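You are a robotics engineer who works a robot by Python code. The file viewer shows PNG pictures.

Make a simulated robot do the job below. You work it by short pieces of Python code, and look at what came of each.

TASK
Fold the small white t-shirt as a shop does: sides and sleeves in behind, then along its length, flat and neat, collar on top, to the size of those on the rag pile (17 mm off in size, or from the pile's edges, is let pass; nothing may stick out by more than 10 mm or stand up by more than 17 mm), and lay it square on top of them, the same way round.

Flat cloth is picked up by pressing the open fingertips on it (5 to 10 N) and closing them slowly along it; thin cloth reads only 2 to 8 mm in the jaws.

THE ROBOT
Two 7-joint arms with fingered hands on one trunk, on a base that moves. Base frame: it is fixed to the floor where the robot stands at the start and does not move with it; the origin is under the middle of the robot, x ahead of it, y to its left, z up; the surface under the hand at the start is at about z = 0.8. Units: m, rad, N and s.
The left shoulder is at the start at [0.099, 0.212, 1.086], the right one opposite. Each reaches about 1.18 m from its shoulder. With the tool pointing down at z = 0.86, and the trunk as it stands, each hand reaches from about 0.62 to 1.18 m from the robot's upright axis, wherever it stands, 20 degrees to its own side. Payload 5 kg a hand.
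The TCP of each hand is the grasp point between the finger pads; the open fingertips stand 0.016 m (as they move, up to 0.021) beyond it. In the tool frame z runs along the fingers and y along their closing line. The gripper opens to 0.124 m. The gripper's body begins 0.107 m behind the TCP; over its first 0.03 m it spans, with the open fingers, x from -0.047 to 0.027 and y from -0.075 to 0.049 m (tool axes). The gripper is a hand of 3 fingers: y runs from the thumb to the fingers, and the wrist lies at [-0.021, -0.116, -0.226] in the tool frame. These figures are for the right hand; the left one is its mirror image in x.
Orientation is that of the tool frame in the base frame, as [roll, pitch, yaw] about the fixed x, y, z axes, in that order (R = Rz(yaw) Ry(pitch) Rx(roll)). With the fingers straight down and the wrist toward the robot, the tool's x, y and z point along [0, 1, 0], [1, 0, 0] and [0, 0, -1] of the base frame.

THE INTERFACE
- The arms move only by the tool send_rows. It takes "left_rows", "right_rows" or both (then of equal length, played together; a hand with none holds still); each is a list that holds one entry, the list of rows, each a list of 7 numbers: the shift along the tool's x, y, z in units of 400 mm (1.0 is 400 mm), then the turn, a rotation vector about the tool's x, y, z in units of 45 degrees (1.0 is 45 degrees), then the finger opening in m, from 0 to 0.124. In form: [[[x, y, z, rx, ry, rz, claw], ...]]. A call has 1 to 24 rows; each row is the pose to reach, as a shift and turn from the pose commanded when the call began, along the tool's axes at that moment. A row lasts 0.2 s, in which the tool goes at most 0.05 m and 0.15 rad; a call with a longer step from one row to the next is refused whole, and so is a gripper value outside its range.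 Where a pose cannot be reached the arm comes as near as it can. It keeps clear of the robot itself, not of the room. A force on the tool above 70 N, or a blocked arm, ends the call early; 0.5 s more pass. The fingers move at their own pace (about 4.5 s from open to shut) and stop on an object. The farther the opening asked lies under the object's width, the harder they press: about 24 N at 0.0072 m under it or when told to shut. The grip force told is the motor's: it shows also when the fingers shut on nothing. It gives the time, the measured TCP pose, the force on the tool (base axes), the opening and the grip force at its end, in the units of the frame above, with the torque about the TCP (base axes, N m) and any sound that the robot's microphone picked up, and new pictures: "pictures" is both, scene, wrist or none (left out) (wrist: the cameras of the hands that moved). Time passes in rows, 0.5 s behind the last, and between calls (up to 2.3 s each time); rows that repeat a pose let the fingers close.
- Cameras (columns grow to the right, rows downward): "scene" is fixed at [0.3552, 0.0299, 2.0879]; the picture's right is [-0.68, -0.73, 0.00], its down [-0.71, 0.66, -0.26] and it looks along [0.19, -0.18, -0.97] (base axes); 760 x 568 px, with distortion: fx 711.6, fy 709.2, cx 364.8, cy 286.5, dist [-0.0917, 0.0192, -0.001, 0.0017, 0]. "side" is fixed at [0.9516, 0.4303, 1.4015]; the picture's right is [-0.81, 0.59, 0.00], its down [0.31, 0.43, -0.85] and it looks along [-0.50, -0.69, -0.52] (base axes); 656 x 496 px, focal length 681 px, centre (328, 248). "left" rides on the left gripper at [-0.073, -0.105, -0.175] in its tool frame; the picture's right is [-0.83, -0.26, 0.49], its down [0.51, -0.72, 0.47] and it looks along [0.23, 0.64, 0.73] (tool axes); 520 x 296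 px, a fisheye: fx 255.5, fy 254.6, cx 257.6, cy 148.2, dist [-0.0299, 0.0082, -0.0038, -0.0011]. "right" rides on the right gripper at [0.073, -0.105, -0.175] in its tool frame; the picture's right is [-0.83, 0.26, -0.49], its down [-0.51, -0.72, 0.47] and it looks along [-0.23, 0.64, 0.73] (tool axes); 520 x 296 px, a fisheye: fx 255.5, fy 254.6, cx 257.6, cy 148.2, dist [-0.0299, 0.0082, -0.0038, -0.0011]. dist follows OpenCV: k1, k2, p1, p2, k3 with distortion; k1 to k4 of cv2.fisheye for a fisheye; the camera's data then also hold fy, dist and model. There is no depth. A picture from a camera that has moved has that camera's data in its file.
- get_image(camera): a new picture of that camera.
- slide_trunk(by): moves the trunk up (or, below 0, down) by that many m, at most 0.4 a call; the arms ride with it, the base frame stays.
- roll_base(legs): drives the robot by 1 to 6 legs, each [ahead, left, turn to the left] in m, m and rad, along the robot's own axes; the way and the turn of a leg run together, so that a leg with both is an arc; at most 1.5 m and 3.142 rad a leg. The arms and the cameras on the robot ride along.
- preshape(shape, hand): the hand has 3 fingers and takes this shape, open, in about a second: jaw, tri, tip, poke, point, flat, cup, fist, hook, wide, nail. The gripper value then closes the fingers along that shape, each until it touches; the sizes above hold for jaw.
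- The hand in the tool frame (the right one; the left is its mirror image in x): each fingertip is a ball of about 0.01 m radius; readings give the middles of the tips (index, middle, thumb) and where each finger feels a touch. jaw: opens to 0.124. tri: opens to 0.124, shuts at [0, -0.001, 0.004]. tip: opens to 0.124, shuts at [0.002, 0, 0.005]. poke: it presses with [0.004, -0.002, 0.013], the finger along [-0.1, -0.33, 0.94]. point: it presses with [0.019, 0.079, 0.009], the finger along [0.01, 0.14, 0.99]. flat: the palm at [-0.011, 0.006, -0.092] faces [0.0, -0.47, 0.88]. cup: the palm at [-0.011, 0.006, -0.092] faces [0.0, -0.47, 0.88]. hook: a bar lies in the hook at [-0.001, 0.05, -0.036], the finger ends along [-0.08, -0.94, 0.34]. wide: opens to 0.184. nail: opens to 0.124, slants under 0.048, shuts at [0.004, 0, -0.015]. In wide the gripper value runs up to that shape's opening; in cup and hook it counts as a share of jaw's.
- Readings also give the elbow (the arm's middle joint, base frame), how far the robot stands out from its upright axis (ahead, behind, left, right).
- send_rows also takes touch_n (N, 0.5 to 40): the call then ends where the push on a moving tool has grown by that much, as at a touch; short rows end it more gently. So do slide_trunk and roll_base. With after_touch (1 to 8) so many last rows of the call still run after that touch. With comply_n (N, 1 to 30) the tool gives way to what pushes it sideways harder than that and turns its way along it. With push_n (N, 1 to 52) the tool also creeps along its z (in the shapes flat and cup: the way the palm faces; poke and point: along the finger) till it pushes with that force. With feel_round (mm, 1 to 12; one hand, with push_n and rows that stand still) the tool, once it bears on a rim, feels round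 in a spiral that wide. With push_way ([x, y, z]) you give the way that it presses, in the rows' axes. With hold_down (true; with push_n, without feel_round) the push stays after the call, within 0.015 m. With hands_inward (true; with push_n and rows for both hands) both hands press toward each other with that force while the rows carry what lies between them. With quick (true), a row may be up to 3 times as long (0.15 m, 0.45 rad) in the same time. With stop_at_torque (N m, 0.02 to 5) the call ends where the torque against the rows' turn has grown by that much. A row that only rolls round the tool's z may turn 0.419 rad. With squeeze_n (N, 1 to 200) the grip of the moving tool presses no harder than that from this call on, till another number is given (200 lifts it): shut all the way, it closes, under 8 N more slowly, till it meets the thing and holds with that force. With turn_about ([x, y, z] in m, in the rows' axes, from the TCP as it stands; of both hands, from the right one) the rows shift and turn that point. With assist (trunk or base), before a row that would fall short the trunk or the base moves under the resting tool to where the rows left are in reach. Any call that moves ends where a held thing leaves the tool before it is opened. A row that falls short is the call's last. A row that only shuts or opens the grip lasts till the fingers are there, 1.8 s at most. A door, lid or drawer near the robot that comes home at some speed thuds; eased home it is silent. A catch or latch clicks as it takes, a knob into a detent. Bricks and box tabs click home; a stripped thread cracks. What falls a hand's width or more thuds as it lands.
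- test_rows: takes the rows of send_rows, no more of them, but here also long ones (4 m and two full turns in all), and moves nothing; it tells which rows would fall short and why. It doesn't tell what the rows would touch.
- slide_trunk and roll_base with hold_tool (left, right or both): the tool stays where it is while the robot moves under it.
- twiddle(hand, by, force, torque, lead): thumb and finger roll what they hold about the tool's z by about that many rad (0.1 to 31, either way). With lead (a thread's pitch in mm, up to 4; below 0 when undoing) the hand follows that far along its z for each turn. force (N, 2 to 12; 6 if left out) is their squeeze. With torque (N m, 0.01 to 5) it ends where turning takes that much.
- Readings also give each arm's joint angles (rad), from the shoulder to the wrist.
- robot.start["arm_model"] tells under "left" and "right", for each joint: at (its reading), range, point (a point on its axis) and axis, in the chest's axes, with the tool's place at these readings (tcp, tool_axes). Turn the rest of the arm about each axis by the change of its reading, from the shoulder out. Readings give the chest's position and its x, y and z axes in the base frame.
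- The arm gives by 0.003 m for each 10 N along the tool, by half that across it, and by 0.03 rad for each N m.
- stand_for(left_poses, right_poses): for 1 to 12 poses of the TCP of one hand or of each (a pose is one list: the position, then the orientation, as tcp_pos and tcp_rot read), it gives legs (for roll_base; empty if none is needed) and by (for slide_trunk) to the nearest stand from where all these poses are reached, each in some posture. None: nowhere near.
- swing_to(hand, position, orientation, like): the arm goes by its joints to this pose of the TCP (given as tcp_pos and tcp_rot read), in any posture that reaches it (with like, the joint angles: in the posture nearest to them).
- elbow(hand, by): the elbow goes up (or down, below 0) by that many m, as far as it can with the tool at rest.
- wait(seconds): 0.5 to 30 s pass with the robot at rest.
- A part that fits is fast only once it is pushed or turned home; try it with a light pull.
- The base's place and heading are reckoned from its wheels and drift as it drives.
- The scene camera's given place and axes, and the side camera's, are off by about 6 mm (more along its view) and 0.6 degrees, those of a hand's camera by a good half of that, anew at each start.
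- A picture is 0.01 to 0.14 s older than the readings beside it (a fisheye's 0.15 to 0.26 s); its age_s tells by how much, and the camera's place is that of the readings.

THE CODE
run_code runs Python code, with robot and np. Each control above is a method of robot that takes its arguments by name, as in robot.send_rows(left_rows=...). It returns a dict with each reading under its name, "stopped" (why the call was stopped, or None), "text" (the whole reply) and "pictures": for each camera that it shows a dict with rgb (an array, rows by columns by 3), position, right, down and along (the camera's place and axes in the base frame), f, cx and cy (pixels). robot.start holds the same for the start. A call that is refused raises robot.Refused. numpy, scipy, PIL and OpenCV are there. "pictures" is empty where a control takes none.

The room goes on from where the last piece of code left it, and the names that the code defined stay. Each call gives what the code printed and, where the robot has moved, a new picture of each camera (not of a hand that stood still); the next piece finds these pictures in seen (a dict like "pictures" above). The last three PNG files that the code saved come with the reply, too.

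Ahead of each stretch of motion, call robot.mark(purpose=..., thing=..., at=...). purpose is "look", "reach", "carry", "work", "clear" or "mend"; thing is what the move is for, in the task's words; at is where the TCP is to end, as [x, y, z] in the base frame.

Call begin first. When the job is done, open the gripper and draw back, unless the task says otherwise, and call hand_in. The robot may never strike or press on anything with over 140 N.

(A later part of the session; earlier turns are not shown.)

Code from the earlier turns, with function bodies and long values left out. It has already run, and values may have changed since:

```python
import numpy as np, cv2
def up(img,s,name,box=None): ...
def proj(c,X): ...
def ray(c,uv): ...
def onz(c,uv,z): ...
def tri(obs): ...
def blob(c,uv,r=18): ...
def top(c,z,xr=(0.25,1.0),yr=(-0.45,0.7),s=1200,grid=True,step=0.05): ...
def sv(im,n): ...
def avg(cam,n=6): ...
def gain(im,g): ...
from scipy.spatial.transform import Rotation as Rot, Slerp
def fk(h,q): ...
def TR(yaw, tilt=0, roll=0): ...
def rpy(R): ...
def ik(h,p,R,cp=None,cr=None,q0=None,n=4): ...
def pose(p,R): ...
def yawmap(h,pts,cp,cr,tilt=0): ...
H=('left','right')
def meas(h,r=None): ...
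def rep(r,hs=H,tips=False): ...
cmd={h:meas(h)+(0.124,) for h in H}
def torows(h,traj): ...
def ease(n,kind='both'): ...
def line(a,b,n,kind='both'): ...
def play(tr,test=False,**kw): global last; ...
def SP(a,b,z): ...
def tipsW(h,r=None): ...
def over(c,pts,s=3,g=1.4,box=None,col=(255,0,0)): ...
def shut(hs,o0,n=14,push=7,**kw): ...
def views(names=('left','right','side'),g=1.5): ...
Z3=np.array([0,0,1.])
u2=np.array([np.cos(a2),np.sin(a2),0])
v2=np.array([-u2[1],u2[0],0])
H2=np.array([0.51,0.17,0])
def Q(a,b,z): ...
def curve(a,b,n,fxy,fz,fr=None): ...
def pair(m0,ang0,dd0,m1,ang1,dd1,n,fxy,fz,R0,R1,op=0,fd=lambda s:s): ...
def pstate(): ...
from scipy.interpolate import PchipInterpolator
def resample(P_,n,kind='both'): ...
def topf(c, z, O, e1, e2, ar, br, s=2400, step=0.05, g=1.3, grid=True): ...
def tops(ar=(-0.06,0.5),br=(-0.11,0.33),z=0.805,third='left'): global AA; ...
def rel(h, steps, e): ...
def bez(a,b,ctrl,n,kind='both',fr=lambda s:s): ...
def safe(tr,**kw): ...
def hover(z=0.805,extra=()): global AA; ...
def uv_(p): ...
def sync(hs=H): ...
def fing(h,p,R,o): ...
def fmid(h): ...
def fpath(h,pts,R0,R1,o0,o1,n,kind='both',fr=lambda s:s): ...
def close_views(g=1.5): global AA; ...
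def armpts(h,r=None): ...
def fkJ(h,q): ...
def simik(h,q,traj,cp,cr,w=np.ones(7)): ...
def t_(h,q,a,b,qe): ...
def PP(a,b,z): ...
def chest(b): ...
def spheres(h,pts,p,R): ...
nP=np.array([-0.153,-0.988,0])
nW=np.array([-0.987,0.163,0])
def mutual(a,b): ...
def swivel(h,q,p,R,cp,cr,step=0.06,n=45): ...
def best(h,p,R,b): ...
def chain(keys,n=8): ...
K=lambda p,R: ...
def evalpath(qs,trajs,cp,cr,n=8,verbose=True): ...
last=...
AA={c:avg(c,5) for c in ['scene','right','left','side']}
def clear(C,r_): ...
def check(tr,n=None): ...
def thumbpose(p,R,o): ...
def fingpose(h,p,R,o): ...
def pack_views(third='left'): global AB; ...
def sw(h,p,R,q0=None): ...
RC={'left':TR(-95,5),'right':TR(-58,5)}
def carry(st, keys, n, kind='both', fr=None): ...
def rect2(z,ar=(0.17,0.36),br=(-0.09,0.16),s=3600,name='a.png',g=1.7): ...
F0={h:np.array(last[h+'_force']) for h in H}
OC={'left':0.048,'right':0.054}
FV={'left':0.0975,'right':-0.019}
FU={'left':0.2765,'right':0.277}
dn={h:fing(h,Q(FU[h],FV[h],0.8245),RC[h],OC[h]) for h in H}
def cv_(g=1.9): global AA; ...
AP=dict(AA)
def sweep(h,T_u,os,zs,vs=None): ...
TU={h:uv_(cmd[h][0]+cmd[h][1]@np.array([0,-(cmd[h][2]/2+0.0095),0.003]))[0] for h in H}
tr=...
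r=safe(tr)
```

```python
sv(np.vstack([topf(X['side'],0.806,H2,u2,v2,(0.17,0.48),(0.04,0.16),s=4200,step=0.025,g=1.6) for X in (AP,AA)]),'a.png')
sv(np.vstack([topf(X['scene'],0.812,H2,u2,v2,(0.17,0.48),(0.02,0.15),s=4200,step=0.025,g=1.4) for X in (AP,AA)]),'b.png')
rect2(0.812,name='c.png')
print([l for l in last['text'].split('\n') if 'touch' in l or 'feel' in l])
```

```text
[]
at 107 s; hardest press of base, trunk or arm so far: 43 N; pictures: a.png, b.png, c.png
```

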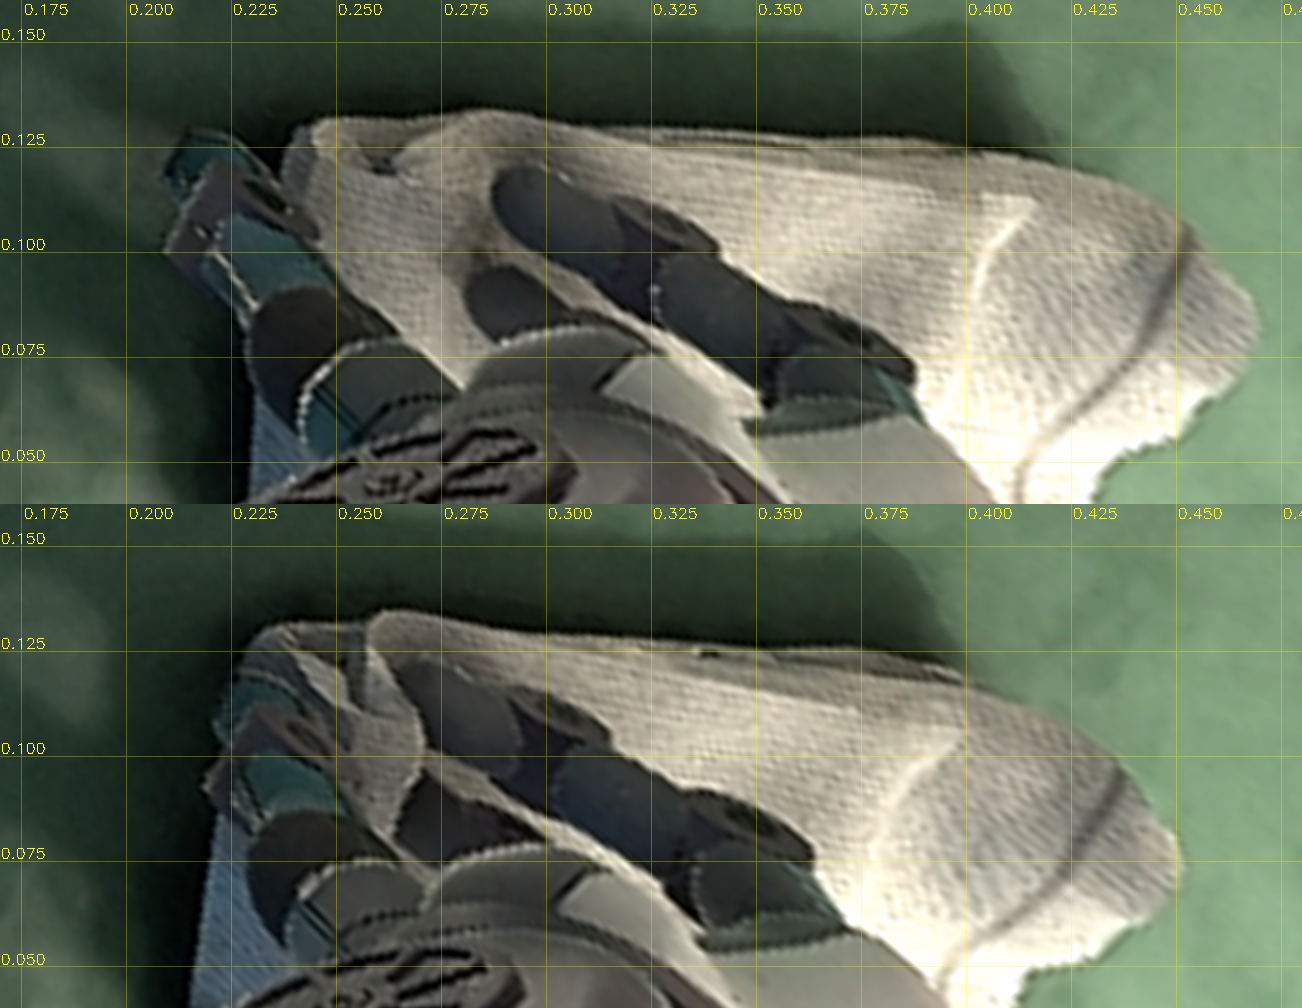

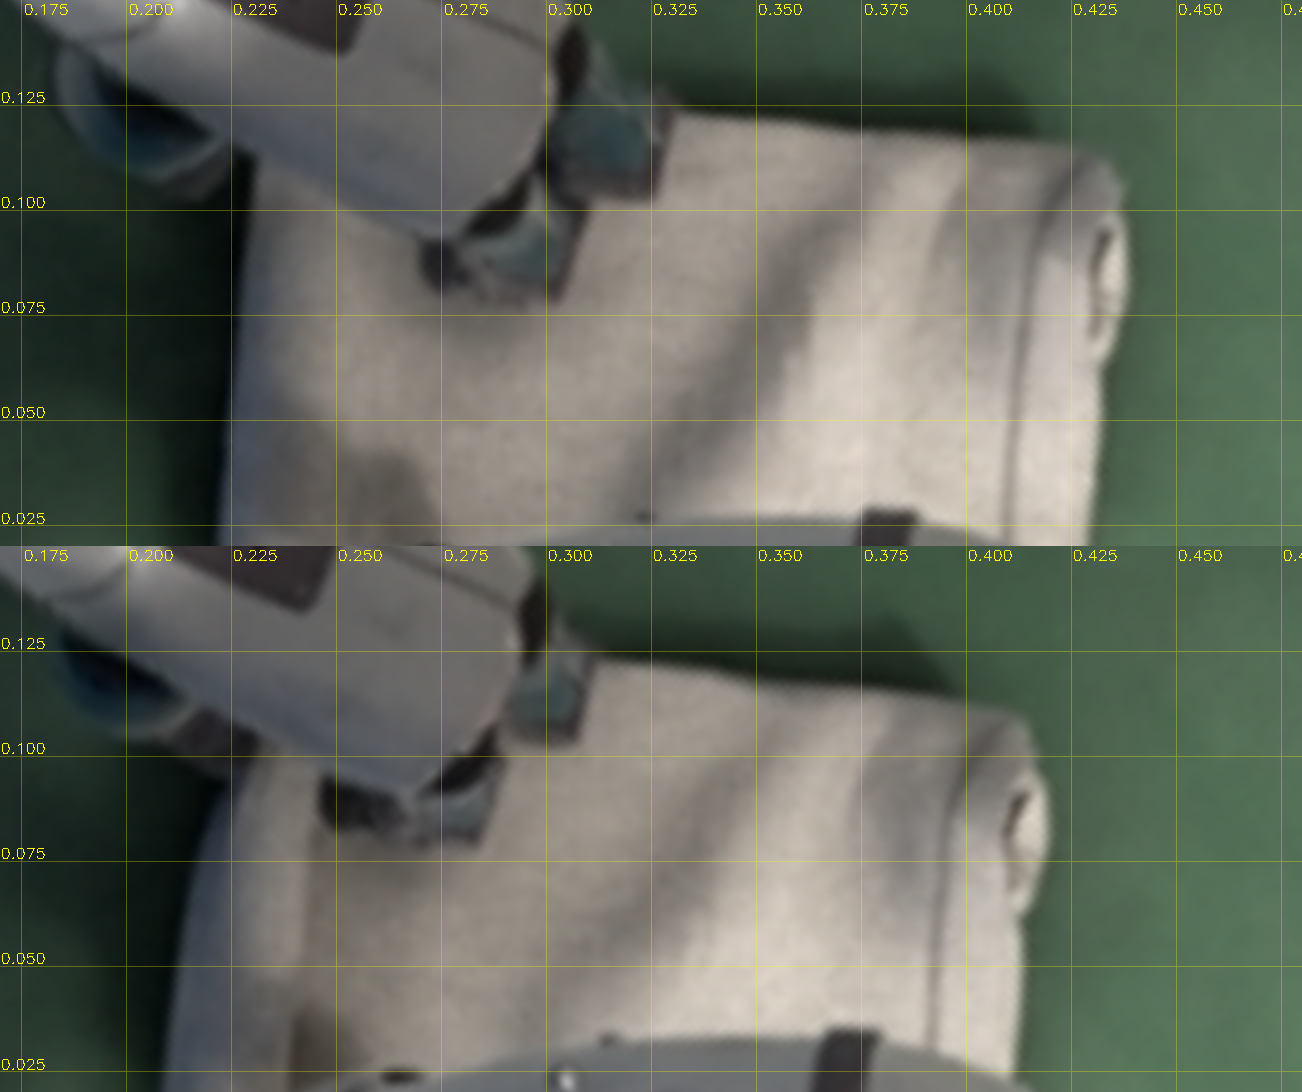

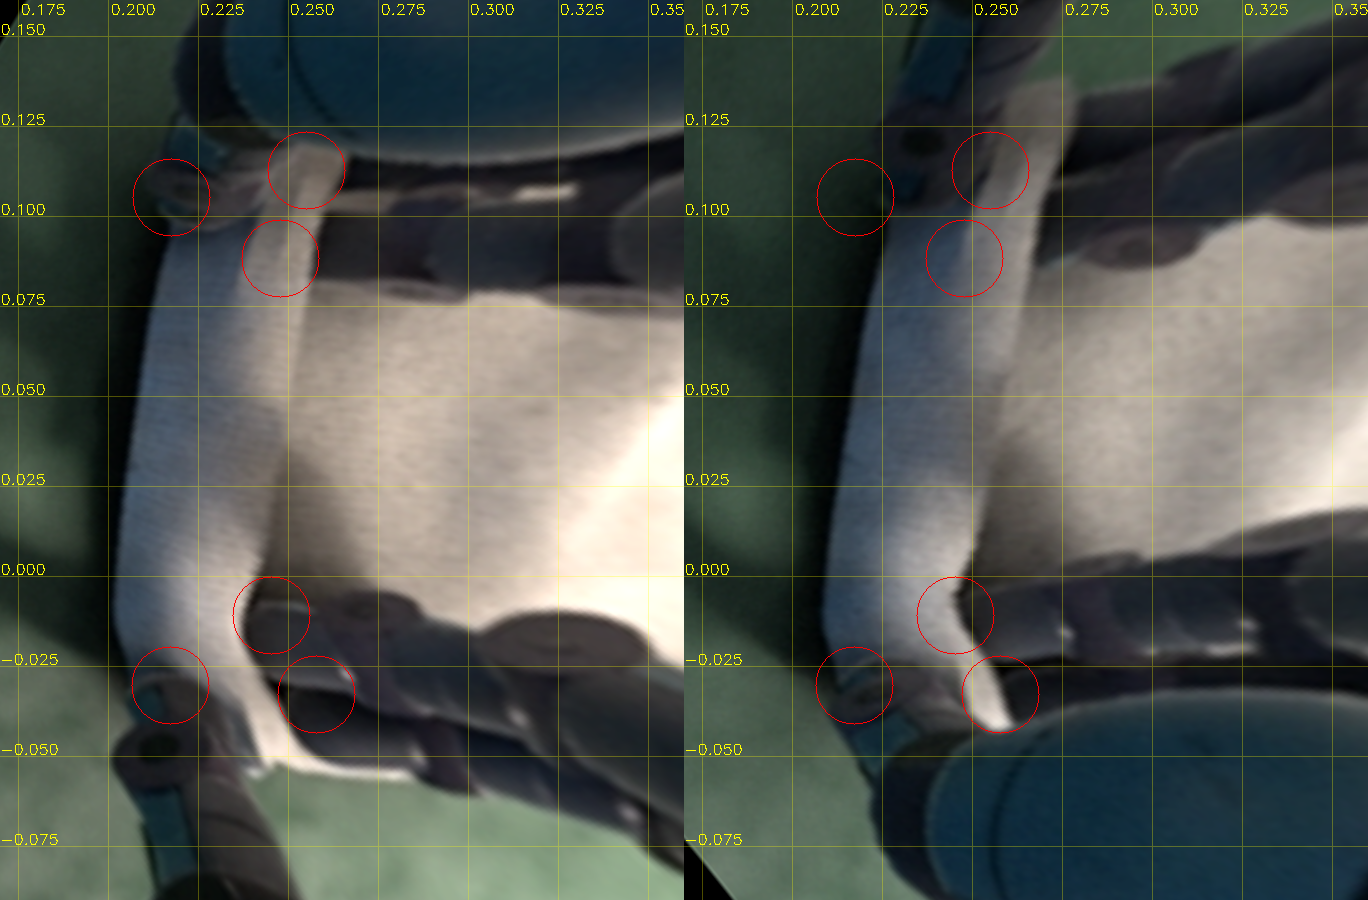

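```python
cp=np.array(last['chest position']); cr=np.array(last['chest axes']).T
st={h:(cmd[h][0]-0.0015*u2,cmd[h][1],0) for h in H}
d0=st['left'][0]-st['right'][0]; a0=np.degrees(np.arctan2(d0[1],d0[0])); print('pair dir',a0,np.linalg.norm(d0))
def xf(b,p,R,inv=False):
    Rz=Rot.from_euler('z',b[2],degrees=True).as_matrix(); t=np.array([b[0],b[1],0])
    return (Rz.T@(p-t),Rz.T@R) if inv else (Rz@p+t,Rz@R)
def simD(b,hl=-8,hr=26,tl=12,tr_=12,elz=None,verbose=True):
    m1,_=xf(b,PP(-0.04,-0.004,1.095),np.eye(3),True); turn=70.4-b[2]-a0
    keys=[(Q(0.255,0.055,0.935),1,-92,-52,0,0),(Q(0.235,0.11,1.04),14,-77,-38,2,2),((m1+Q(0.235,0.11,1.04))/2+[0.015,0,0.02],(14+turn)/2+3,(-77+hl-b[2])/2,(-38+hr-b[2])/2,6,6),(m1,turn,hl-b[2],hr-b[2],tl,tr_)]
    t=carry(st,keys,24)
    q,rows=evalpath({h:last[h+'_joint angles'] for h in H},t,cp,cr,n=6,verbose=verbose)
    if elz:
        L=swivel('left',q['left'],t['left'][-1][0],t['left'][-1][1],cp,cr,0.06,30)
        q['left']=min(L,key=lambda x:abs(x[1][3][2]-elz))[0]
    cp2,cr2=xf(b,cp,cr); s2={h:xf(b,*t[h][-1][:2])+(0,) for h in H}
    T=b[2]
    k2=[(PP(0.0,-0.004,1.065),0,hl,hr,tl-2,tr_-2),(PP(0.08,-0.004,0.995),0,hl-3,hr-4,3,3),(PP(0.15,-0.004,0.935),0,-16,17,-8,-8),(PP(0.205,-0.004,0.89),0,-22,11,-18,-18)]
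    t2=carry(s2,k2,20)
    q2,rows2=evalpath(q,t2,cp2,cr2,n=5,verbose=verbose)
    return t,rows.min(0),rows2.min(0)
for b in [(0.08,-0.02,8),(0.12,-0.03,10),(0.16,-0.03,12),(0.12,-0.03,0)]:
    for elz in (None,0.97):
        t,a_,b_=simD(b,elz=elz,verbose=False); print(b,elz,a_.round(3),b_.round(3))
t,a_,b_=simD((0.12,-0.03,10),elz=0.97)
```

```text
pair dir 9.397295548217809 0.1255470164170816
(0.08, -0.02, 8) None [-0.074  0.269  0.116  0.352  0.129  0.012  0.578  0.072 -0.001 -0.002] [-0.074  0.035  0.186  0.058  0.187 -0.016  0.583  0.34  -0.002 -0.002]
(0.08, -0.02, 8) 0.97 [-0.074  0.269  0.116  0.352  0.129  0.012  0.578  0.072 -0.001 -0.002] [ 0.016  0.035  0.112  0.058  0.187 -0.016  0.432  0.34  -0.002 -0.002]
(0.12, -0.03, 10) None [-0.08   0.272  0.116  0.364  0.129  0.012  0.518  0.072 -0.002 -0.002] [-0.073  0.035  0.186  0.058  0.187 -0.016  0.523  0.439 -0.002 -0.002]
(0.12, -0.03, 10) 0.97 [-0.08   0.272  0.116  0.364  0.129  0.012  0.518  0.072 -0.002 -0.002] [ 0.012  0.035  0.106  0.058  0.187 -0.016  0.441  0.439 -0.002 -0.002]
(0.16, -0.03, 12) None [-0.084  0.274  0.116  0.374  0.129  0.012  0.448  0.072 -0.001 -0.002] [-0.079  0.035  0.186  0.058  0.187 -0.016  0.452  0.515 -0.002 -0.002]
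(0.16, -0.03, 12) 0.97 [-0.084  0.274  0.116  0.374  0.129  0.012  0.448  0.072 -0.001 -0.002] [ 0.009  0.035  0.093  0.058  0.187 -0.016  0.419  0.515 -0.002 -0.002]
(0.12, -0.03, 0) None [-0.095  0.273  0.116  0.378  0.129  0.012  0.449  0.072 -0.002 -0.002] [-0.084  0.035  0.186  0.058  0.187 -0.016  0.453  0.17  -0.002 -0.002]
(0.12, -0.03, 0) 0.97 [-0.095  0.273  0.116  0.378  0.129  0.012  0.449  0.072 -0.002 -0.002] [-0.085  0.035  0.186  0.058  0.187 -0.016  0.453  0.17  -0.002 -0.002]
   Lpanel Lwall Ltab Rwall Rtab mutual mgL mgR errL errR
0 [ 0.137  0.291  0.116  0.384  0.129  0.012  0.682  0.072 -0.001 -0.001] [0.43 0.39 1.03] [ 0.49 -0.43  1.26]
1 [ 0.118  0.274  0.158  0.378  0.229  0.013  0.635  0.122 -0.001 -0.002] [0.45 0.42 1.09] [ 0.48 -0.44  1.35]
2 [-0.024  0.272  0.208  0.364  0.346  0.016  0.597  0.219 -0.001 -0.002] [0.31 0.58 1.12] [ 0.52 -0.31  1.38]
3 [-0.08   0.311  0.286  0.372  0.38   0.023  0.518  0.473 -0.002 -0.001] [0.19 0.66 1.17] [ 0.53 -0.22  1.38]
   Lpanel Lwall Ltab Rwall Rtab mutual mgL mgR errL errR
0 [ 0.012  0.287  0.137  0.238  0.359  0.03   0.441  0.505 -0.    -0.   ] [0.31 0.51 0.97] [ 0.69 -0.17  1.37]
1 [ 0.021  0.193  0.106  0.217  0.288  0.018  0.469  0.54  -0.002 -0.001] [0.37 0.48 0.98] [ 0.69 -0.19  1.32]
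2 [ 0.039  0.091  0.106  0.115  0.223 -0.002  0.486  0.513 -0.002 -0.002] [0.46 0.43 1.02] [ 0.69 -0.16  1.27]
3 [ 0.053  0.035  0.145  0.058  0.187 -0.016  0.488  0.439 -0.001 -0.002] [0.52 0.39 1.07] [ 0.68 -0.13  1.24]
at 107 s; hardest press of base, trunk or arm so far: 43 N; pictures: none, as the robot has not moved
```

```python
def PS(x,half,op=0):
    # x: mid(3), heading of lay direction, splayL, splayR, own tilt, common tilt (deg; >0: fingers point along the lay direction)
    e=np.array([-np.sin(np.radians(x[3])),np.cos(np.radians(x[3])),0]); C=Rot.from_rotvec(-e*np.radians(x[7])).as_matrix()
    return {'left':(np.array(x[:3])+half*e,C@TR(x[3]-x[4],x[6]),op),'right':(np.array(x[:3])-half*e,C@TR(x[3]+x[5],x[6]),op)}
def carry2(keys,n,half,kind='both',ts=None):
    Kk=np.array([list(k[0])+list(k[1:]) for k in keys],float)
    X=PchipInterpolator(np.linspace(0,1,len(Kk)) if ts is None else ts,Kk)(ease(n,kind))
    S_=[PS(x,half) for x in X]; return {h:[s[h] for s in S_] for h in H}
HALF=np.linalg.norm(d0[:2])/2
m0=(st['left'][0]+st['right'][0])/2
k0=(m0,a0-90,95+a0-90,-58-(a0-90),5,0)
print(k0,[np.abs(PS(list(k0[0])+list(k0[1:]),HALF)[h][1]-st[h][1]).max() for h in H])
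kL=[k0,(Q(0.255,0.05,0.93),-79.5,12,26,4,-4),(Q(0.25,0.095,1.03),-69,9,29,3,-4),(Q(0.215,0.135,1.085),-50,7,31,3,0)]
tL=carry2(kL,20,HALF,ts=[0,0.36,0.72,1])
qL,rows=evalpath({h:last[h+'_joint angles'] for h in H},tL,cp,cr,n=5)
L=swivel('left',qL['left'],*tL['left'][-1][:2],cp,cr,0.06,30)
for q,pts,mg in L[::4]: print('mg %.2f'%mg,pts[3].round(2),np.round(clear(*spheres('left',pts,*tL['left'][-1][:2])),3))
def simE(b,elz,verbose=False,sl=(-8,-6,0,4),sr=(44,42,36,33),tc=(8,2,-10,-20)):
    q=dict(qL); 
    Ld=[x for x in L if x[1][3][1]>=min(L,key=lambda x:x[1][3][2])[1][3][1]]
    q['left']=min(Ld,key=lambda x:abs(x[1][3][2]-elz))[0]
    cp2,cr2=xf(b,cp,cr); k=kL[-1]
    ks=(xf(b,k[0],np.eye(3))[0],k[1]+b[2])+k[2:]
    kh=(PP(-0.03,-0.004,1.095),-19.6,sl[0],sr[0],3,tc[0])
    t1=carry2([ks,kh],12,HALF); q,r1=evalpath(q,t1,cp2,cr2,n=4,verbose=verbose)
    t2=carry2([kh,(PP(0.05,-0.004,1.02),-19.6,sl[1],sr[1],3,tc[1]),(PP(0.14,-0.004,0.94),-19.6,sl[2],sr[2],3,tc[2]),(PP(0.205,-0.004,0.89),-19.6,sl[3],sr[3],3,tc[3])],16,HALF)
    q,r2=evalpath(q,t2,cp2,cr2,n=4,verbose=verbose)
    return r1.min(0),r2.min(0)
for b in [(0.06,0,10),(0.10,-0.02,10),(0.14,-0.03,12),(0.10,-0.02,20)]:
    for elz in (0.98,0.94):
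        a_,b_=simE(b,elz); print(b,elz,a_[:8].round(3),b_[:8].round(3))
simE((0.10,-0.02,10),0.94,True)
```

```text
(array([ 0.5874, -0.053 ,  0.8267]), np.float64(-80.60270445178219), np.float64(14.397295548217812), np.float64(22.602704451782188), 5, 0) [np.float64(0.0), np.float64(0.0)]
   Lpanel Lwall Ltab Rwall Rtab mutual mgL mgR errL errR
0 [ 0.136  0.297  0.115  0.384  0.126  0.016  0.717  0.07  -0.    -0.001] [0.41 0.4  1.02] [ 0.49 -0.41  1.24]
1 [ 0.144  0.285  0.142  0.389  0.194  0.016  0.636  0.107 -0.001 -0.001] [0.44 0.39 1.06] [ 0.48 -0.44  1.3 ]
2 [ 0.125  0.272  0.184  0.376  0.283  0.016  0.606  0.153 -0.001 -0.001] [0.45 0.41 1.1 ] [ 0.46 -0.47  1.35]
3 [ 0.086  0.266  0.215  0.346  0.351  0.016  0.616  0.274 -0.001 -0.001] [0.43 0.45 1.11] [ 0.45 -0.47  1.38]
mg 0.55 [0.43 0.49 1.41] [0.05  0.266 0.377]
mg 0.69 [0.43 0.5  1.37] [0.038 0.266 0.377]
mg 0.69 [0.43 0.51 1.33] [0.032 0.266 0.377]
mg 0.69 [0.43 0.51 1.29] [0.03  0.266 0.377]
mg 0.69 [0.44 0.51 1.24] [0.034 0.266 0.358]
mg 0.69 [0.44 0.5  1.2 ] [0.043 0.266 0.316]
mg 0.69 [0.44 0.48 1.16] [0.058 0.266 0.274]
mg 0.67 [0.43 0.46 1.12] [0.08  0.266 0.232]
mg 0.59 [0.43 0.44 1.09] [0.101 0.266 0.201]
mg 0.47 [0.43 0.41 1.05] [0.136 0.266 0.162]
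mg 0.36 [0.43 0.36 1.01] [0.177 0.266 0.128]
mg 0.25 [0.42 0.32 0.99] [0.225 0.266 0.101]
mg 0.15 [0.42 0.27 0.97] [0.275 0.266 0.082]
mg 0.07 [0.41 0.21 0.96] [0.328 0.266 0.071]
mg -0.00 [0.41 0.16 0.95] [0.372 0.266 0.069]
(0.06, 0, 10) 0.98 [0.013 0.245 0.092 0.287 0.378 0.017 0.231 0.319] [0.015 0.036 0.11  0.058 0.183 0.015 0.379 0.54 ]
(0.06, 0, 10) 0.94 [0.013 0.245 0.057 0.287 0.378 0.017 0.014 0.319] [0.015 0.036 0.063 0.058 0.183 0.015 0.174 0.54 ]
(0.1, -0.02, 10) 0.98 [0.013 0.204 0.082 0.244 0.378 0.017 0.228 0.316] [0.015 0.036 0.094 0.058 0.183 0.015 0.348 0.496]
(0.1, -0.02, 10) 0.94 [0.013 0.204 0.048 0.244 0.378 0.017 0.009 0.316] [0.015 0.036 0.047 0.058 0.183 0.015 0.119 0.496]
(0.14, -0.03, 12) 0.98 [0.013 0.174 0.075 0.197 0.378 0.017 0.227 0.313] [0.015 0.036 0.08  0.058 0.183 0.015 0.321 0.495]
(0.14, -0.03, 12) 0.94 [0.013 0.174 0.041 0.197 0.378 0.017 0.001 0.313] [0.015 0.036 0.036 0.058 0.183 0.015 0.074 0.495]
(0.1, -0.02, 20) 0.98 [0.013 0.257 0.101 0.214 0.378 0.017 0.233 0.316] [0.015 0.036 0.112 0.058 0.183 0.015 0.38  0.6  ]
(0.1, -0.02, 20) 0.94 [0.013 0.257 0.064 0.214 0.378 0.017 0.017 0.316] [0.015 0.036 0.066 0.058 0.183 0.015 0.178 0.6  ]
   Lpanel Lwall Ltab Rwall Rtab mutual mgL mgR errL errR
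0 [ 0.194  0.204  0.055  0.245  0.378  0.017  0.009  0.316 -0.001 -0.001] [0.45 0.27 0.94] [ 0.65 -0.32  1.38]
1 [ 0.086  0.241  0.048  0.244  0.38   0.018  0.017  0.434 -0.001 -0.001] [0.43 0.32 0.93] [ 0.66 -0.22  1.39]
2 [ 0.013  0.285  0.048  0.256  0.382  0.021  0.062  0.487 -0.001 -0.001] [0.41 0.36 0.94] [ 0.66 -0.14  1.39]
   Lpanel Lwall Ltab Rwall Rtab mutual mgL mgR errL errR
0 [ 0.015  0.258  0.047  0.257  0.34   0.022  0.119  0.496 -0.001 -0.001] [0.41 0.35 0.93] [ 0.67 -0.16  1.35]
1 [ 0.025  0.172  0.049  0.194  0.271  0.018  0.217  0.55  -0.002 -0.002] [0.44 0.34 0.95] [ 0.67 -0.19  1.3 ]
2 [ 0.037  0.082  0.081  0.105  0.212  0.016  0.314  0.587 -0.002 -0.002] [0.49 0.33 1.01] [ 0.67 -0.19  1.25]
3 [ 0.048  0.036  0.139  0.058  0.183  0.015  0.398  0.557 -0.002 -0.001] [0.53 0.33 1.07] [ 0.67 -0.17  1.22]
at 107 s; hardest press of base, trunk or arm so far: 43 N; pictures: none, as the robot has not moved
```

```python
for b in [(0.08,-0.01,12),(0.10,-0.02,20)]:
  for sl,sr,tc in [((-8,-6,0,4),(44,42,36,33),(8,2,-10,-20)),((-8,-6,0,4),(44,42,36,33),(-10,-12,-16,-20)),((-8,-6,0,4),(44,42,36,33),(-20,-20,-20,-20)),((0,0,2,4),(36,36,34,33),(-20,-20,-20,-20)),((-15,-10,0,4),(50,45,36,33),(-10,-12,-16,-20))]:
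    for elz in (1.02,0.98):
        a_,b_=simE(b,elz,sl=sl,sr=sr,tc=tc); print(b,sl[0],tc[0],elz,a_[:8].round(3),b_[:8].round(3))
```

```text
(0.08, -0.01, 12) -8 8 1.02 [-0.012  0.233  0.136  0.259  0.378  0.017  0.394  0.318] [-0.01   0.036  0.15   0.058  0.183  0.015  0.554  0.562]
(0.08, -0.01, 12) -8 8 0.98 [0.013 0.233 0.091 0.259 0.378 0.017 0.23  0.318] [0.015 0.036 0.105 0.058 0.183 0.015 0.369 0.562]
(0.08, -0.01, 12) -8 -10 1.02 [-0.009  0.232  0.139  0.257  0.378  0.017  0.274  0.321] [-0.007  0.036  0.176  0.058  0.183  0.015  0.287  0.604]
(0.08, -0.01, 12) -8 -10 0.98 [0.015 0.232 0.096 0.257 0.378 0.017 0.121 0.321] [0.017 0.036 0.137 0.058 0.183 0.015 0.138 0.604]
(0.08, -0.01, 12) -8 -20 1.02 [-0.006  0.231  0.14   0.254  0.378  0.017  0.14   0.322] [-0.003  0.036  0.187  0.058  0.183  0.015  0.156  0.604]
(0.08, -0.01, 12) -8 -20 0.98 [0.018 0.231 0.098 0.254 0.378 0.017 0.006 0.322] [0.02  0.036 0.159 0.058 0.183 0.015 0.025 0.604]
(0.08, -0.01, 12) 0 -20 1.02 [-0.014  0.231  0.14   0.255  0.378  0.016  0.146  0.324] [-0.011  0.036  0.187  0.058  0.183  0.015  0.161  0.605]
(0.08, -0.01, 12) 0 -20 0.98 [0.007 0.231 0.098 0.255 0.378 0.016 0.007 0.324] [0.009 0.036 0.163 0.058 0.183 0.015 0.025 0.605]
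(0.08, -0.01, 12) -15 -10 1.02 [-0.008  0.232  0.139  0.256  0.378  0.017  0.258  0.32 ] [-0.004  0.036  0.174  0.058  0.183  0.015  0.272  0.604]
(0.08, -0.01, 12) -15 -10 0.98 [0.025 0.232 0.096 0.256 0.378 0.017 0.114 0.32 ] [0.027 0.036 0.134 0.058 0.183 0.015 0.131 0.604]
(0.1, -0.02, 20) -8 8 1.02 [-0.005  0.257  0.148  0.214  0.378  0.017  0.396  0.316] [-0.003  0.036  0.155  0.058  0.183  0.015  0.421  0.6  ]
(0.1, -0.02, 20) -8 8 0.98 [0.013 0.257 0.101 0.214 0.378 0.017 0.233 0.316] [0.015 0.036 0.112 0.058 0.183 0.015 0.38  0.6  ]
(0.1, -0.02, 20) -8 -10 1.02 [-0.003  0.255  0.15   0.213  0.378  0.017  0.277  0.319] [-0.     0.036  0.182  0.058  0.183  0.015  0.29   0.718]
(0.1, -0.02, 20) -8 -10 0.98 [0.019 0.255 0.103 0.213 0.378 0.017 0.137 0.319] [0.022 0.036 0.144 0.058 0.183 0.015 0.154 0.718]
(0.1, -0.02, 20) -8 -20 1.02 [0.002 0.254 0.151 0.211 0.378 0.017 0.149 0.321] [0.005 0.036 0.187 0.058 0.183 0.015 0.165 0.769]
(0.1, -0.02, 20) -8 -20 0.98 [0.022 0.254 0.104 0.211 0.378 0.017 0.025 0.321] [0.024 0.036 0.167 0.058 0.183 0.015 0.044 0.769]
(0.1, -0.02, 20) 0 -20 1.02 [-0.008  0.254  0.151  0.212  0.378  0.016  0.153  0.322] [-0.005  0.036  0.187  0.058  0.183  0.015  0.169  0.716]
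(0.1, -0.02, 20) 0 -20 0.98 [0.011 0.254 0.104 0.212 0.378 0.016 0.024 0.322] [0.014 0.036 0.172 0.058 0.183 0.015 0.043 0.716]
(0.1, -0.02, 20) -15 -10 1.02 [0.007 0.255 0.15  0.213 0.378 0.017 0.263 0.318] [0.009 0.036 0.18  0.058 0.183 0.015 0.278 0.711]
(0.1, -0.02, 20) -15 -10 0.98 [0.03  0.255 0.102 0.213 0.378 0.017 0.131 0.318] [0.032 0.036 0.142 0.058 0.183 0.015 0.149 0.711]
at 107 s; hardest press of base, trunk or arm so far: 43 N; pictures: none, as the robot has not moved
```

```python
b=(0.10,-0.02,15); cp2,cr2=xf(b,cp,cr)
p=PP(-0.02,0.059,1.085)
for hd,tl,rl in [(-12,8,0),(-2,15,0),(-2,0,0),(8,15,0),(-12,8,8),(-12,8,-8),(-12,0,-8),(-12,-10,-8)]:
    R=TR(hd,tl,rl); q0=simik('left',qL['left'],[(p,R,0)]*6,cp2,cr2)[-1][0]
    Ls=swivel('left',q0,p,R,cp2,cr2,0.06,45); res=[]
    for q,pts,mg in Ls:
        C,r_=spheres('left',pts,p,R); dp=(C-[0.71,0.585,0])@nP-r_
        if mg>0.08 and clear(C,r_)[2]>0.03: res.append((dp.min(),pts[3],mg,dp))
    x=max(res,key=lambda x:x[0]); print(hd,tl,rl,'toolz',R[:,2].round(2),'%.3f'%x[0],x[1].round(2),'mg %.2f'%x[2],x[3][:8].round(3))
print(nP,nW)
```

```text
-12 8 0 toolz [ 0.14 -0.03 -0.99] 0.018 [0.35 0.45 0.96] mg 0.26 [0.255 0.102 0.092 0.072 0.035 0.045 0.018 0.041]
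-2 15 0 toolz [ 0.26 -0.01 -0.97] 0.047 [0.33 0.43 0.93] mg 0.37 [0.268 0.128 0.118 0.099 0.063 0.073 0.047 0.061]
-2 0 0 toolz [ 0.  0. -1.] 0.040 [0.38 0.44 0.97] mg 0.13 [0.26  0.111 0.104 0.086 0.052 0.065 0.04  0.056]
8 15 0 toolz [ 0.26  0.04 -0.97] 0.075 [0.33 0.43 0.93] mg 0.37 [0.268 0.127 0.123 0.108 0.08  0.098 0.076 0.081]
-12 8 8 toolz [ 0.16  0.11 -0.98] 0.050 [0.36 0.43 0.95] mg 0.25 [0.267 0.126 0.117 0.099 0.064 0.076 0.05  0.066]
-12 8 -8 toolz [ 0.11 -0.16 -0.98] -0.013 [0.34 0.47 0.97] mg 0.29 [ 0.245  0.082  0.07   0.048  0.008  0.016 -0.013  0.017]
-12 0 -8 toolz [-0.03 -0.14 -0.99] -0.011 [0.37 0.46 0.99] mg 0.15 [ 0.248  0.087  0.075  0.053  0.012  0.019 -0.011  0.018]
-12 -10 -8 toolz [-0.2  -0.1  -0.98] -0.009 [0.38 0.5  1.03] mg 0.10 [ 0.229  0.05   0.043  0.027 -0.003  0.013 -0.009  0.02 ]
[-0.153 -0.988  0.   ] [-0.987  0.163  0.   ]
at 107 s; hardest press of base, trunk or arm so far: 43 N; pictures: none, as the robot has not moved
```

```python
print(play({h:[st[h]]+tL[h] for h in H},test=True))
robot.mark(purpose='reach',thing='small white t-shirt',at=[float(x) for x in st['right'][0]])
r=play({h:[((cmd[h][0]+st[h][0])/2,st[h][1],0.012),st[h],st[h]] for h in H}); rep(r,tips=True)
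if all(0.002<r[h+'_opening']<0.018 for h in H):
    robot.mark(purpose='carry',thing='small white t-shirt',at=[float(x) for x in tL['right'][-1][0]])
    r=safe(tL); rep(r,tips=True); print(r['left_elbow'],r['right_elbow'],r['chest position'])
    AA={c:avg(c,5) for c in ['scene','right','left','side']}
    up(gain(AA['left']['rgb'],1.7),3,'a.png'); up(gain(AA['right']['rgb'],1.7),3,'b.png'); up(gain(AA['side']['rgb'],1.3),3,'c.png',(100,100,500,496))
```

```text
every row is in reach
left fingertips at the last pose, as now bent (base frame): [[0.729, 0.005, 1.083], [0.751, 0.017, 1.083], [0.719, 0.037, 1.082]]
right fingertips at the last pose, as now bent (base frame): [[0.65, -0.055, 1.082], [0.645, -0.08, 1.082], [0.615, -0.052, 1.081]]
t 107.8 stopped None
  left [ 0.6497 -0.0421  0.8279] yaw -94.9 z [-0.002 -0.088 -0.996] F [-0.6, -0.3, 2.0] op 0.0095 gf 23.9 [[-0.0087, 0.0112, 0.0046], [0.0161, 0.0118, 0.0045], [-0.0014, -0.0105, 0.0023]]
  right [ 0.5253 -0.0637  0.8271] yaw -57.9 z [ 0.05  -0.072 -0.996] F [0.8, -1.6, 2.0] op 0.0092 gf 23.7 [[0.0103, 0.0115, 0.0045], [-0.016, 0.012, 0.0038], [0.0012, -0.0116, 0.0019]]
   {"left joints allow a turn about the tool's z of": [2.618, -0.698], "right joints allow a turn about the tool's z of": [0.175, -2.269], 'hardest press of base, trunk or arm so far': '43 N'}
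t 112.3 stopped None
  left [0.7284 0.0228 1.0855] yaw -57.2 z [ 0.033 -0.045 -0.998] F [0.0, 0.3, 0.1] op 0.0051 gf 23.8 [[-0.0089, 0.0103, 0.0041], [0.0155, 0.0112, 0.0047], [0.0013, -0.0124, 0.0019]]
  right [ 0.6318 -0.0588  1.0851] yaw -19.3 z [ 0.048 -0.019 -0.999] F [-0.1, -0.3, -0.7] op 0.0038 gf 24.1 [[0.0085, 0.0115, 0.0049], [-0.0161, 0.0101, 0.0043], [0.0017, -0.0106, 0.0031]]
   {"left joints allow a turn about the tool's z of": [2.967, -1.222], "right joints allow a turn about the tool's z of": [0.873, -4.189], 'hardest press of base, trunk or arm so far': '43 N'}
[0.4341, 0.454, 1.1051] [0.4512, -0.4669, 1.395] [0.0416, 0.0004, 1.2916]
at 113 s; hardest press of base, trunk or arm so far: 43 N; pictures: scene, right, left, side, a.png, b.png, c.png
```

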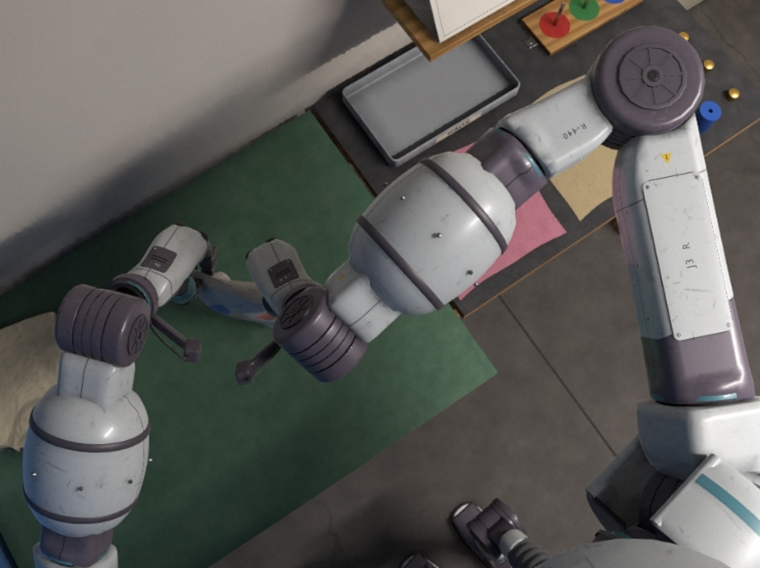

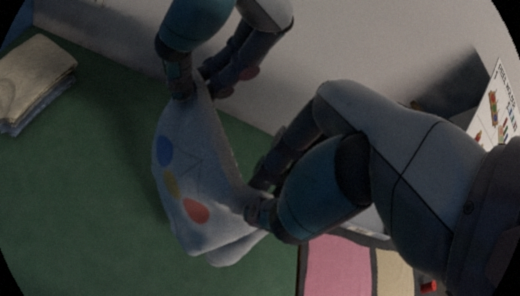

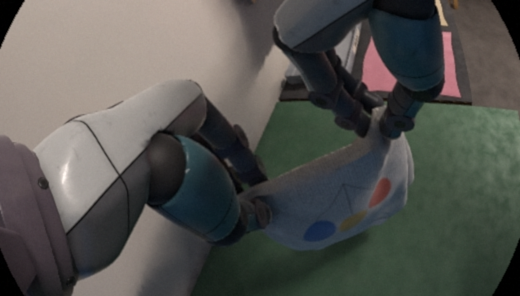

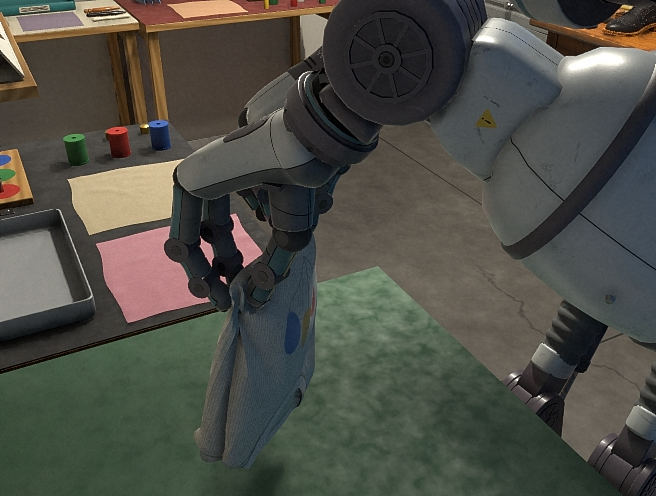

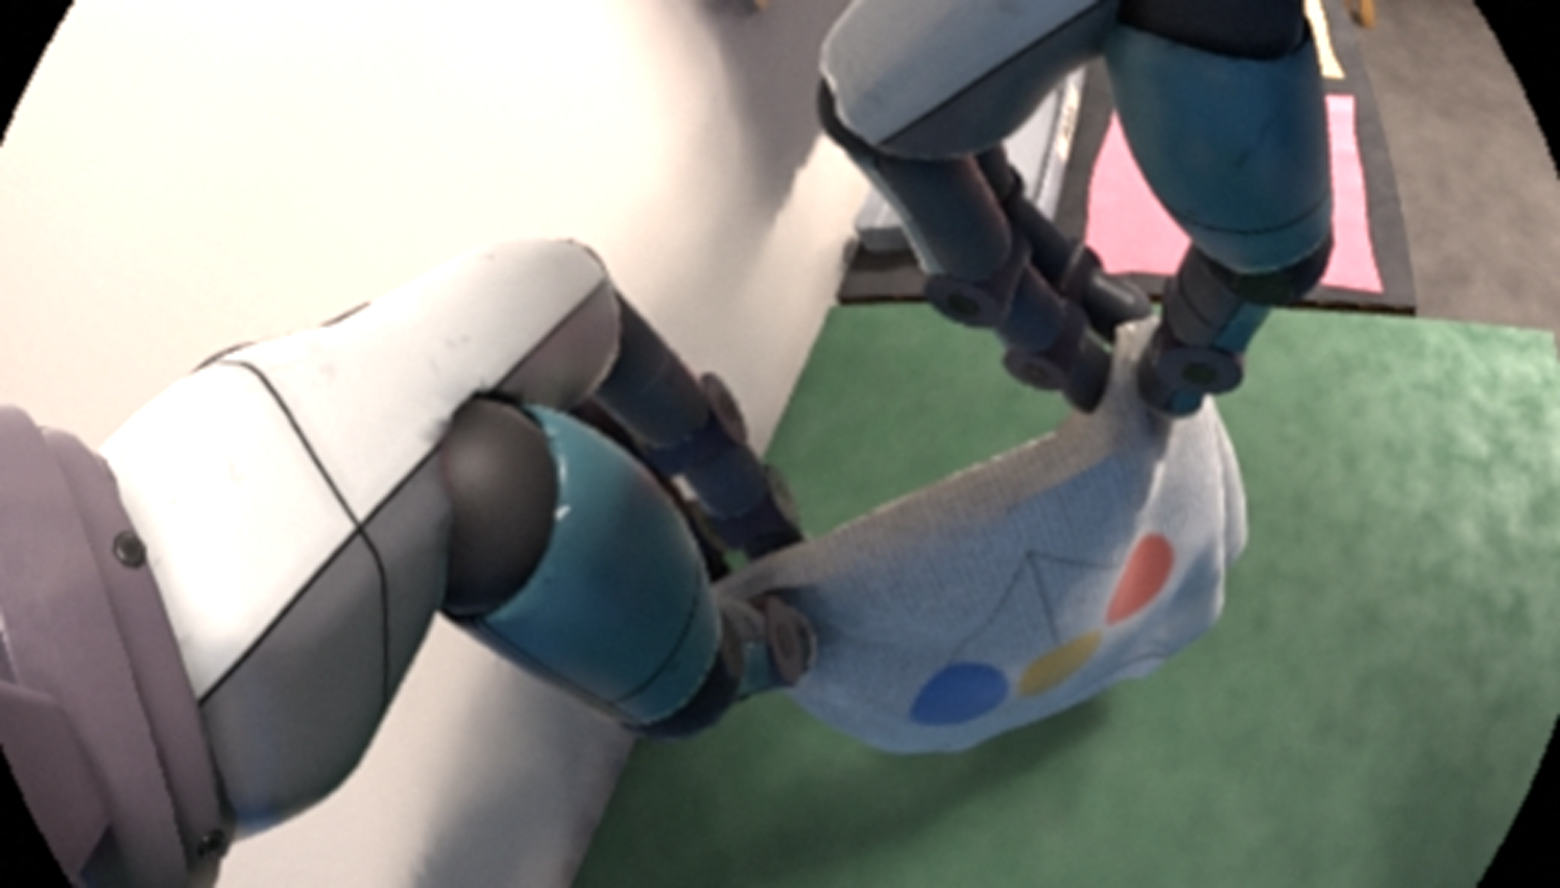

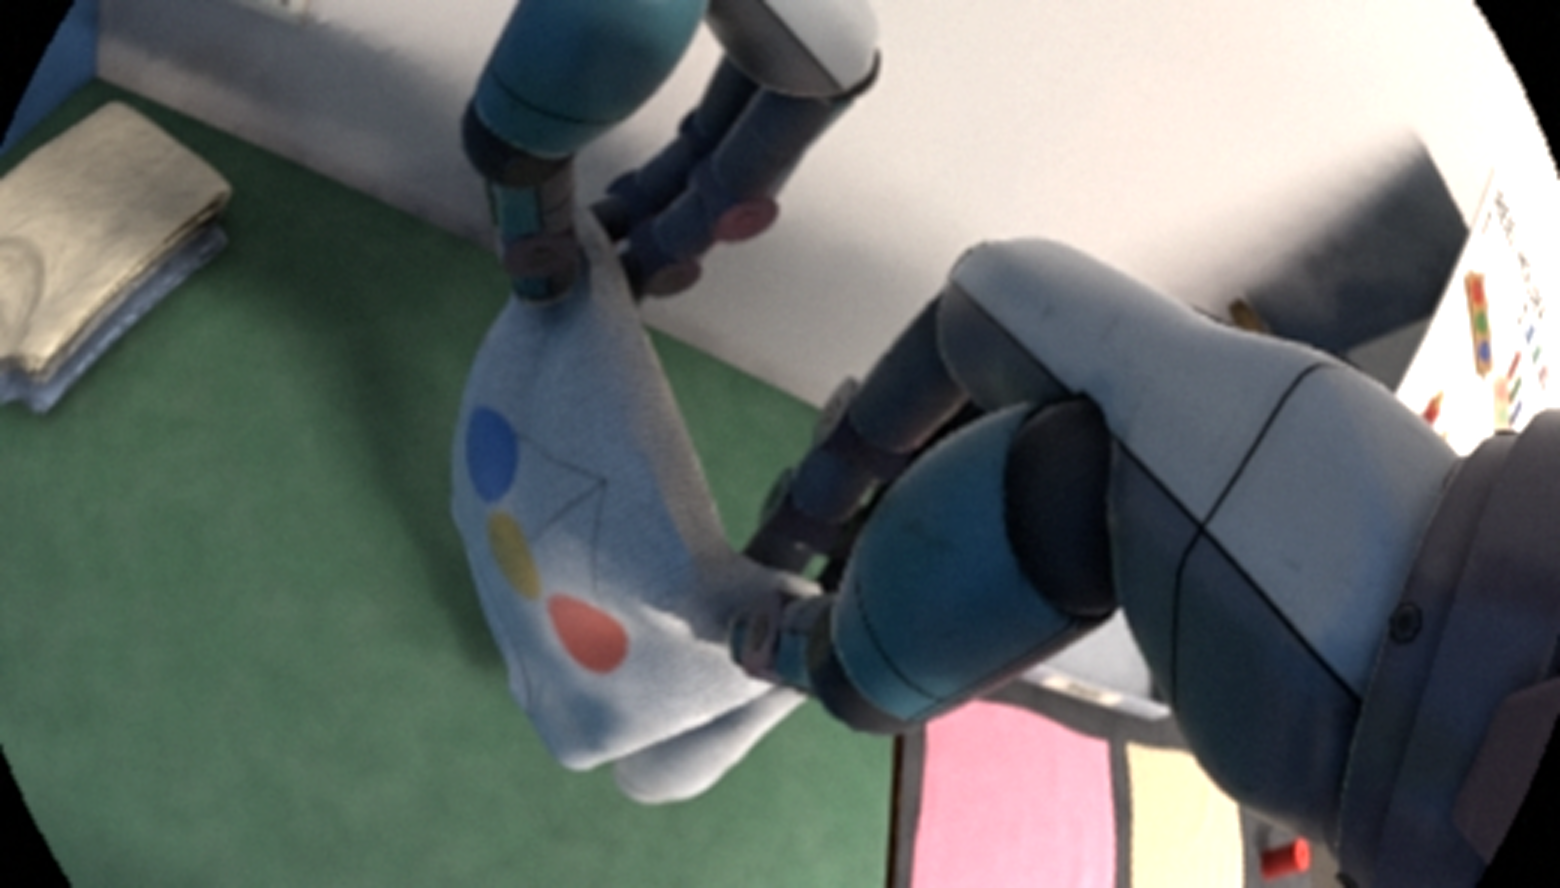

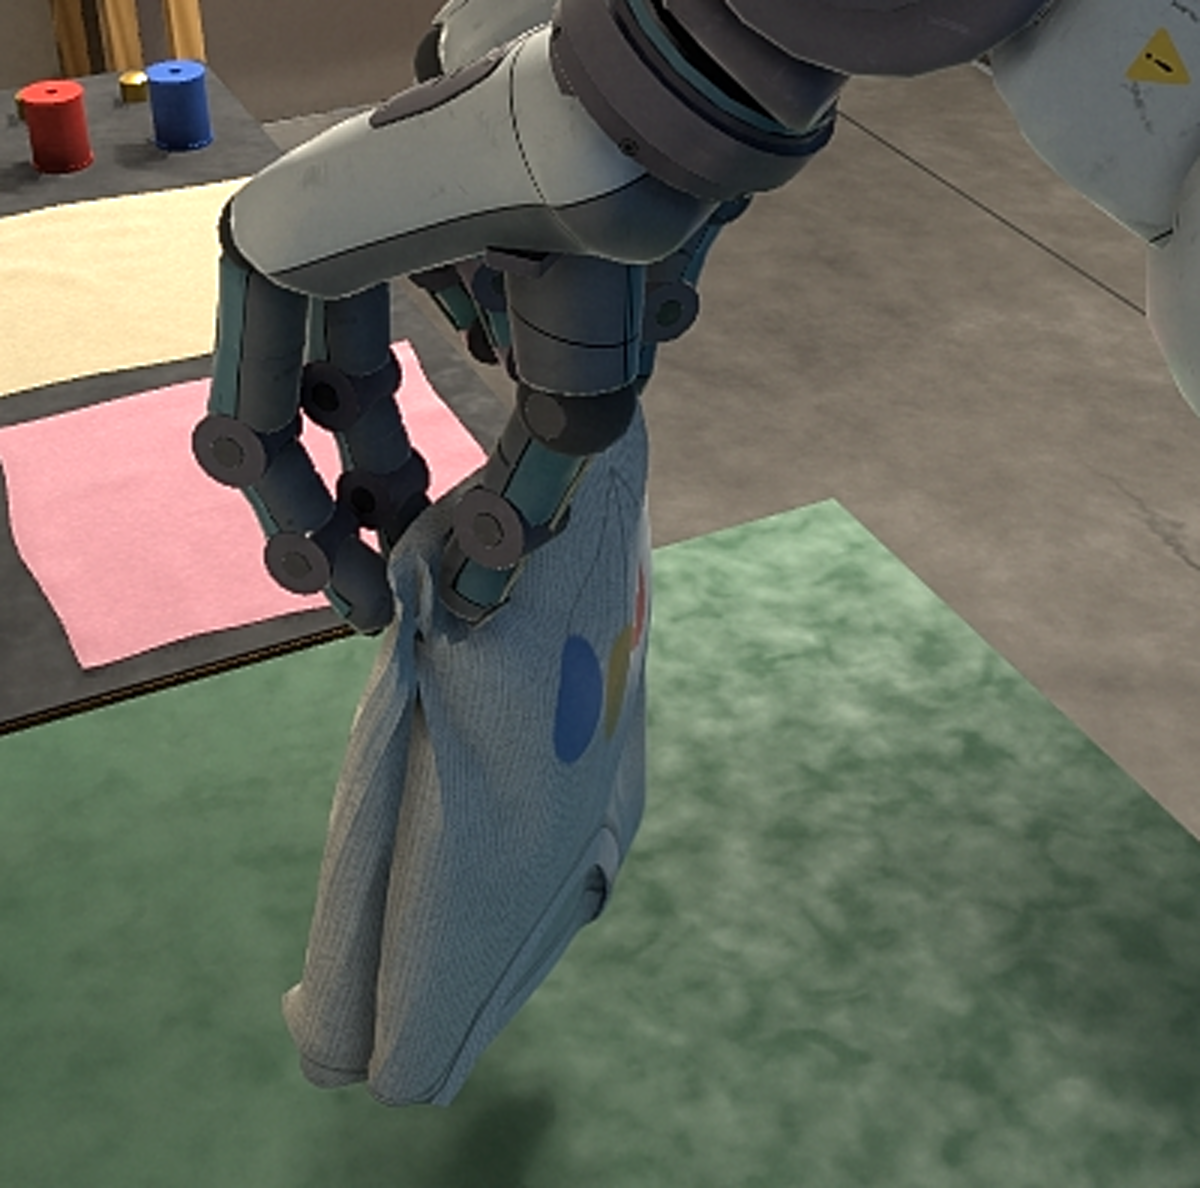

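```python
pl,pr=meas('left')[0],meas('right')[0]; e=(pl-pr); e[2]=0; e/=np.linalg.norm(e); n_=np.array([e[1],-e[0],0]); mid=(pl+pr)/2
def onpl(c,uv,P0,n):
    d=ray(c,uv); return c['position']+d*((P0-c['position'])@n)/(d@n)
def loc(X): return np.array([(X-mid)@n_,(X-mid)@e,X[2]-mid[2]]).round(4)
for nm,uv in [('L shoulder',(228.3,466.7)),('L collar tip',(248.3,468.3)),('L hem',(210,461.7)),('L apex',(234,283))]:
    print(nm,[loc(onpl(AA['side'],uv,mid+w*e,e)) for w in ((0.085,0.09) if 'tip' not in nm else (0.05,0.055))])
for nm,uv in [('R shoulder',(190,256)),('R hem',(213,266.5))]:
    print(nm,[loc(onpl(AA['right'],uv,mid+w*e,e)) for w in (-0.08,-0.085,-0.09)])
print(tri([(AA['right'],(190,256)),(AA['side'],(313,377))]), loc(tri([(AA['right'],(190,256)),(AA['side'],(313,377))])[0]))
up(gain(AA['side']['rgb'],1.9),7,'a.png',(175,330,340,490))
up(gain(AA['left']['rgb'],2.2),8,'b.png',(290,70,450,230))
up(gain(AA['right']['rgb'],2.2),7,'c.png',(130,120,310,290))
```

```text
L shoulder [array([ 0.0338,  0.085 , -0.2072]), array([ 0.0313,  0.09  , -0.2008])]
L collar tip [array([ 0.0286,  0.05  , -0.2478]), array([ 0.0264,  0.055 , -0.2415])]
L hem [array([ 0.0525,  0.085 , -0.2054]), array([ 0.0498,  0.09  , -0.199 ])]
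L apex [array([0.0112, 0.085 , 0.0111]), array([0.009 , 0.09  , 0.0148])]
R shoulder [array([ 0.0298, -0.08  , -0.326 ]), array([ 0.0665, -0.085 , -0.4355]), array([ 0.1032, -0.09  , -0.5451])]
R hem [array([-0.0712, -0.08  ,  0.0026]), array([-0.0569, -0.085 , -0.0341]), array([-0.0426, -0.09  , -0.0709])]
(array([ 0.6188, -0.0621,  0.8607]), [array([-0.9,  0.6]), array([-1.3, -0.6])]) [-0.0059 -0.0753 -0.2246]
at 113 s; hardest press of base, trunk or arm so far: 43 N; pictures: a.png, b.png, c.png
```

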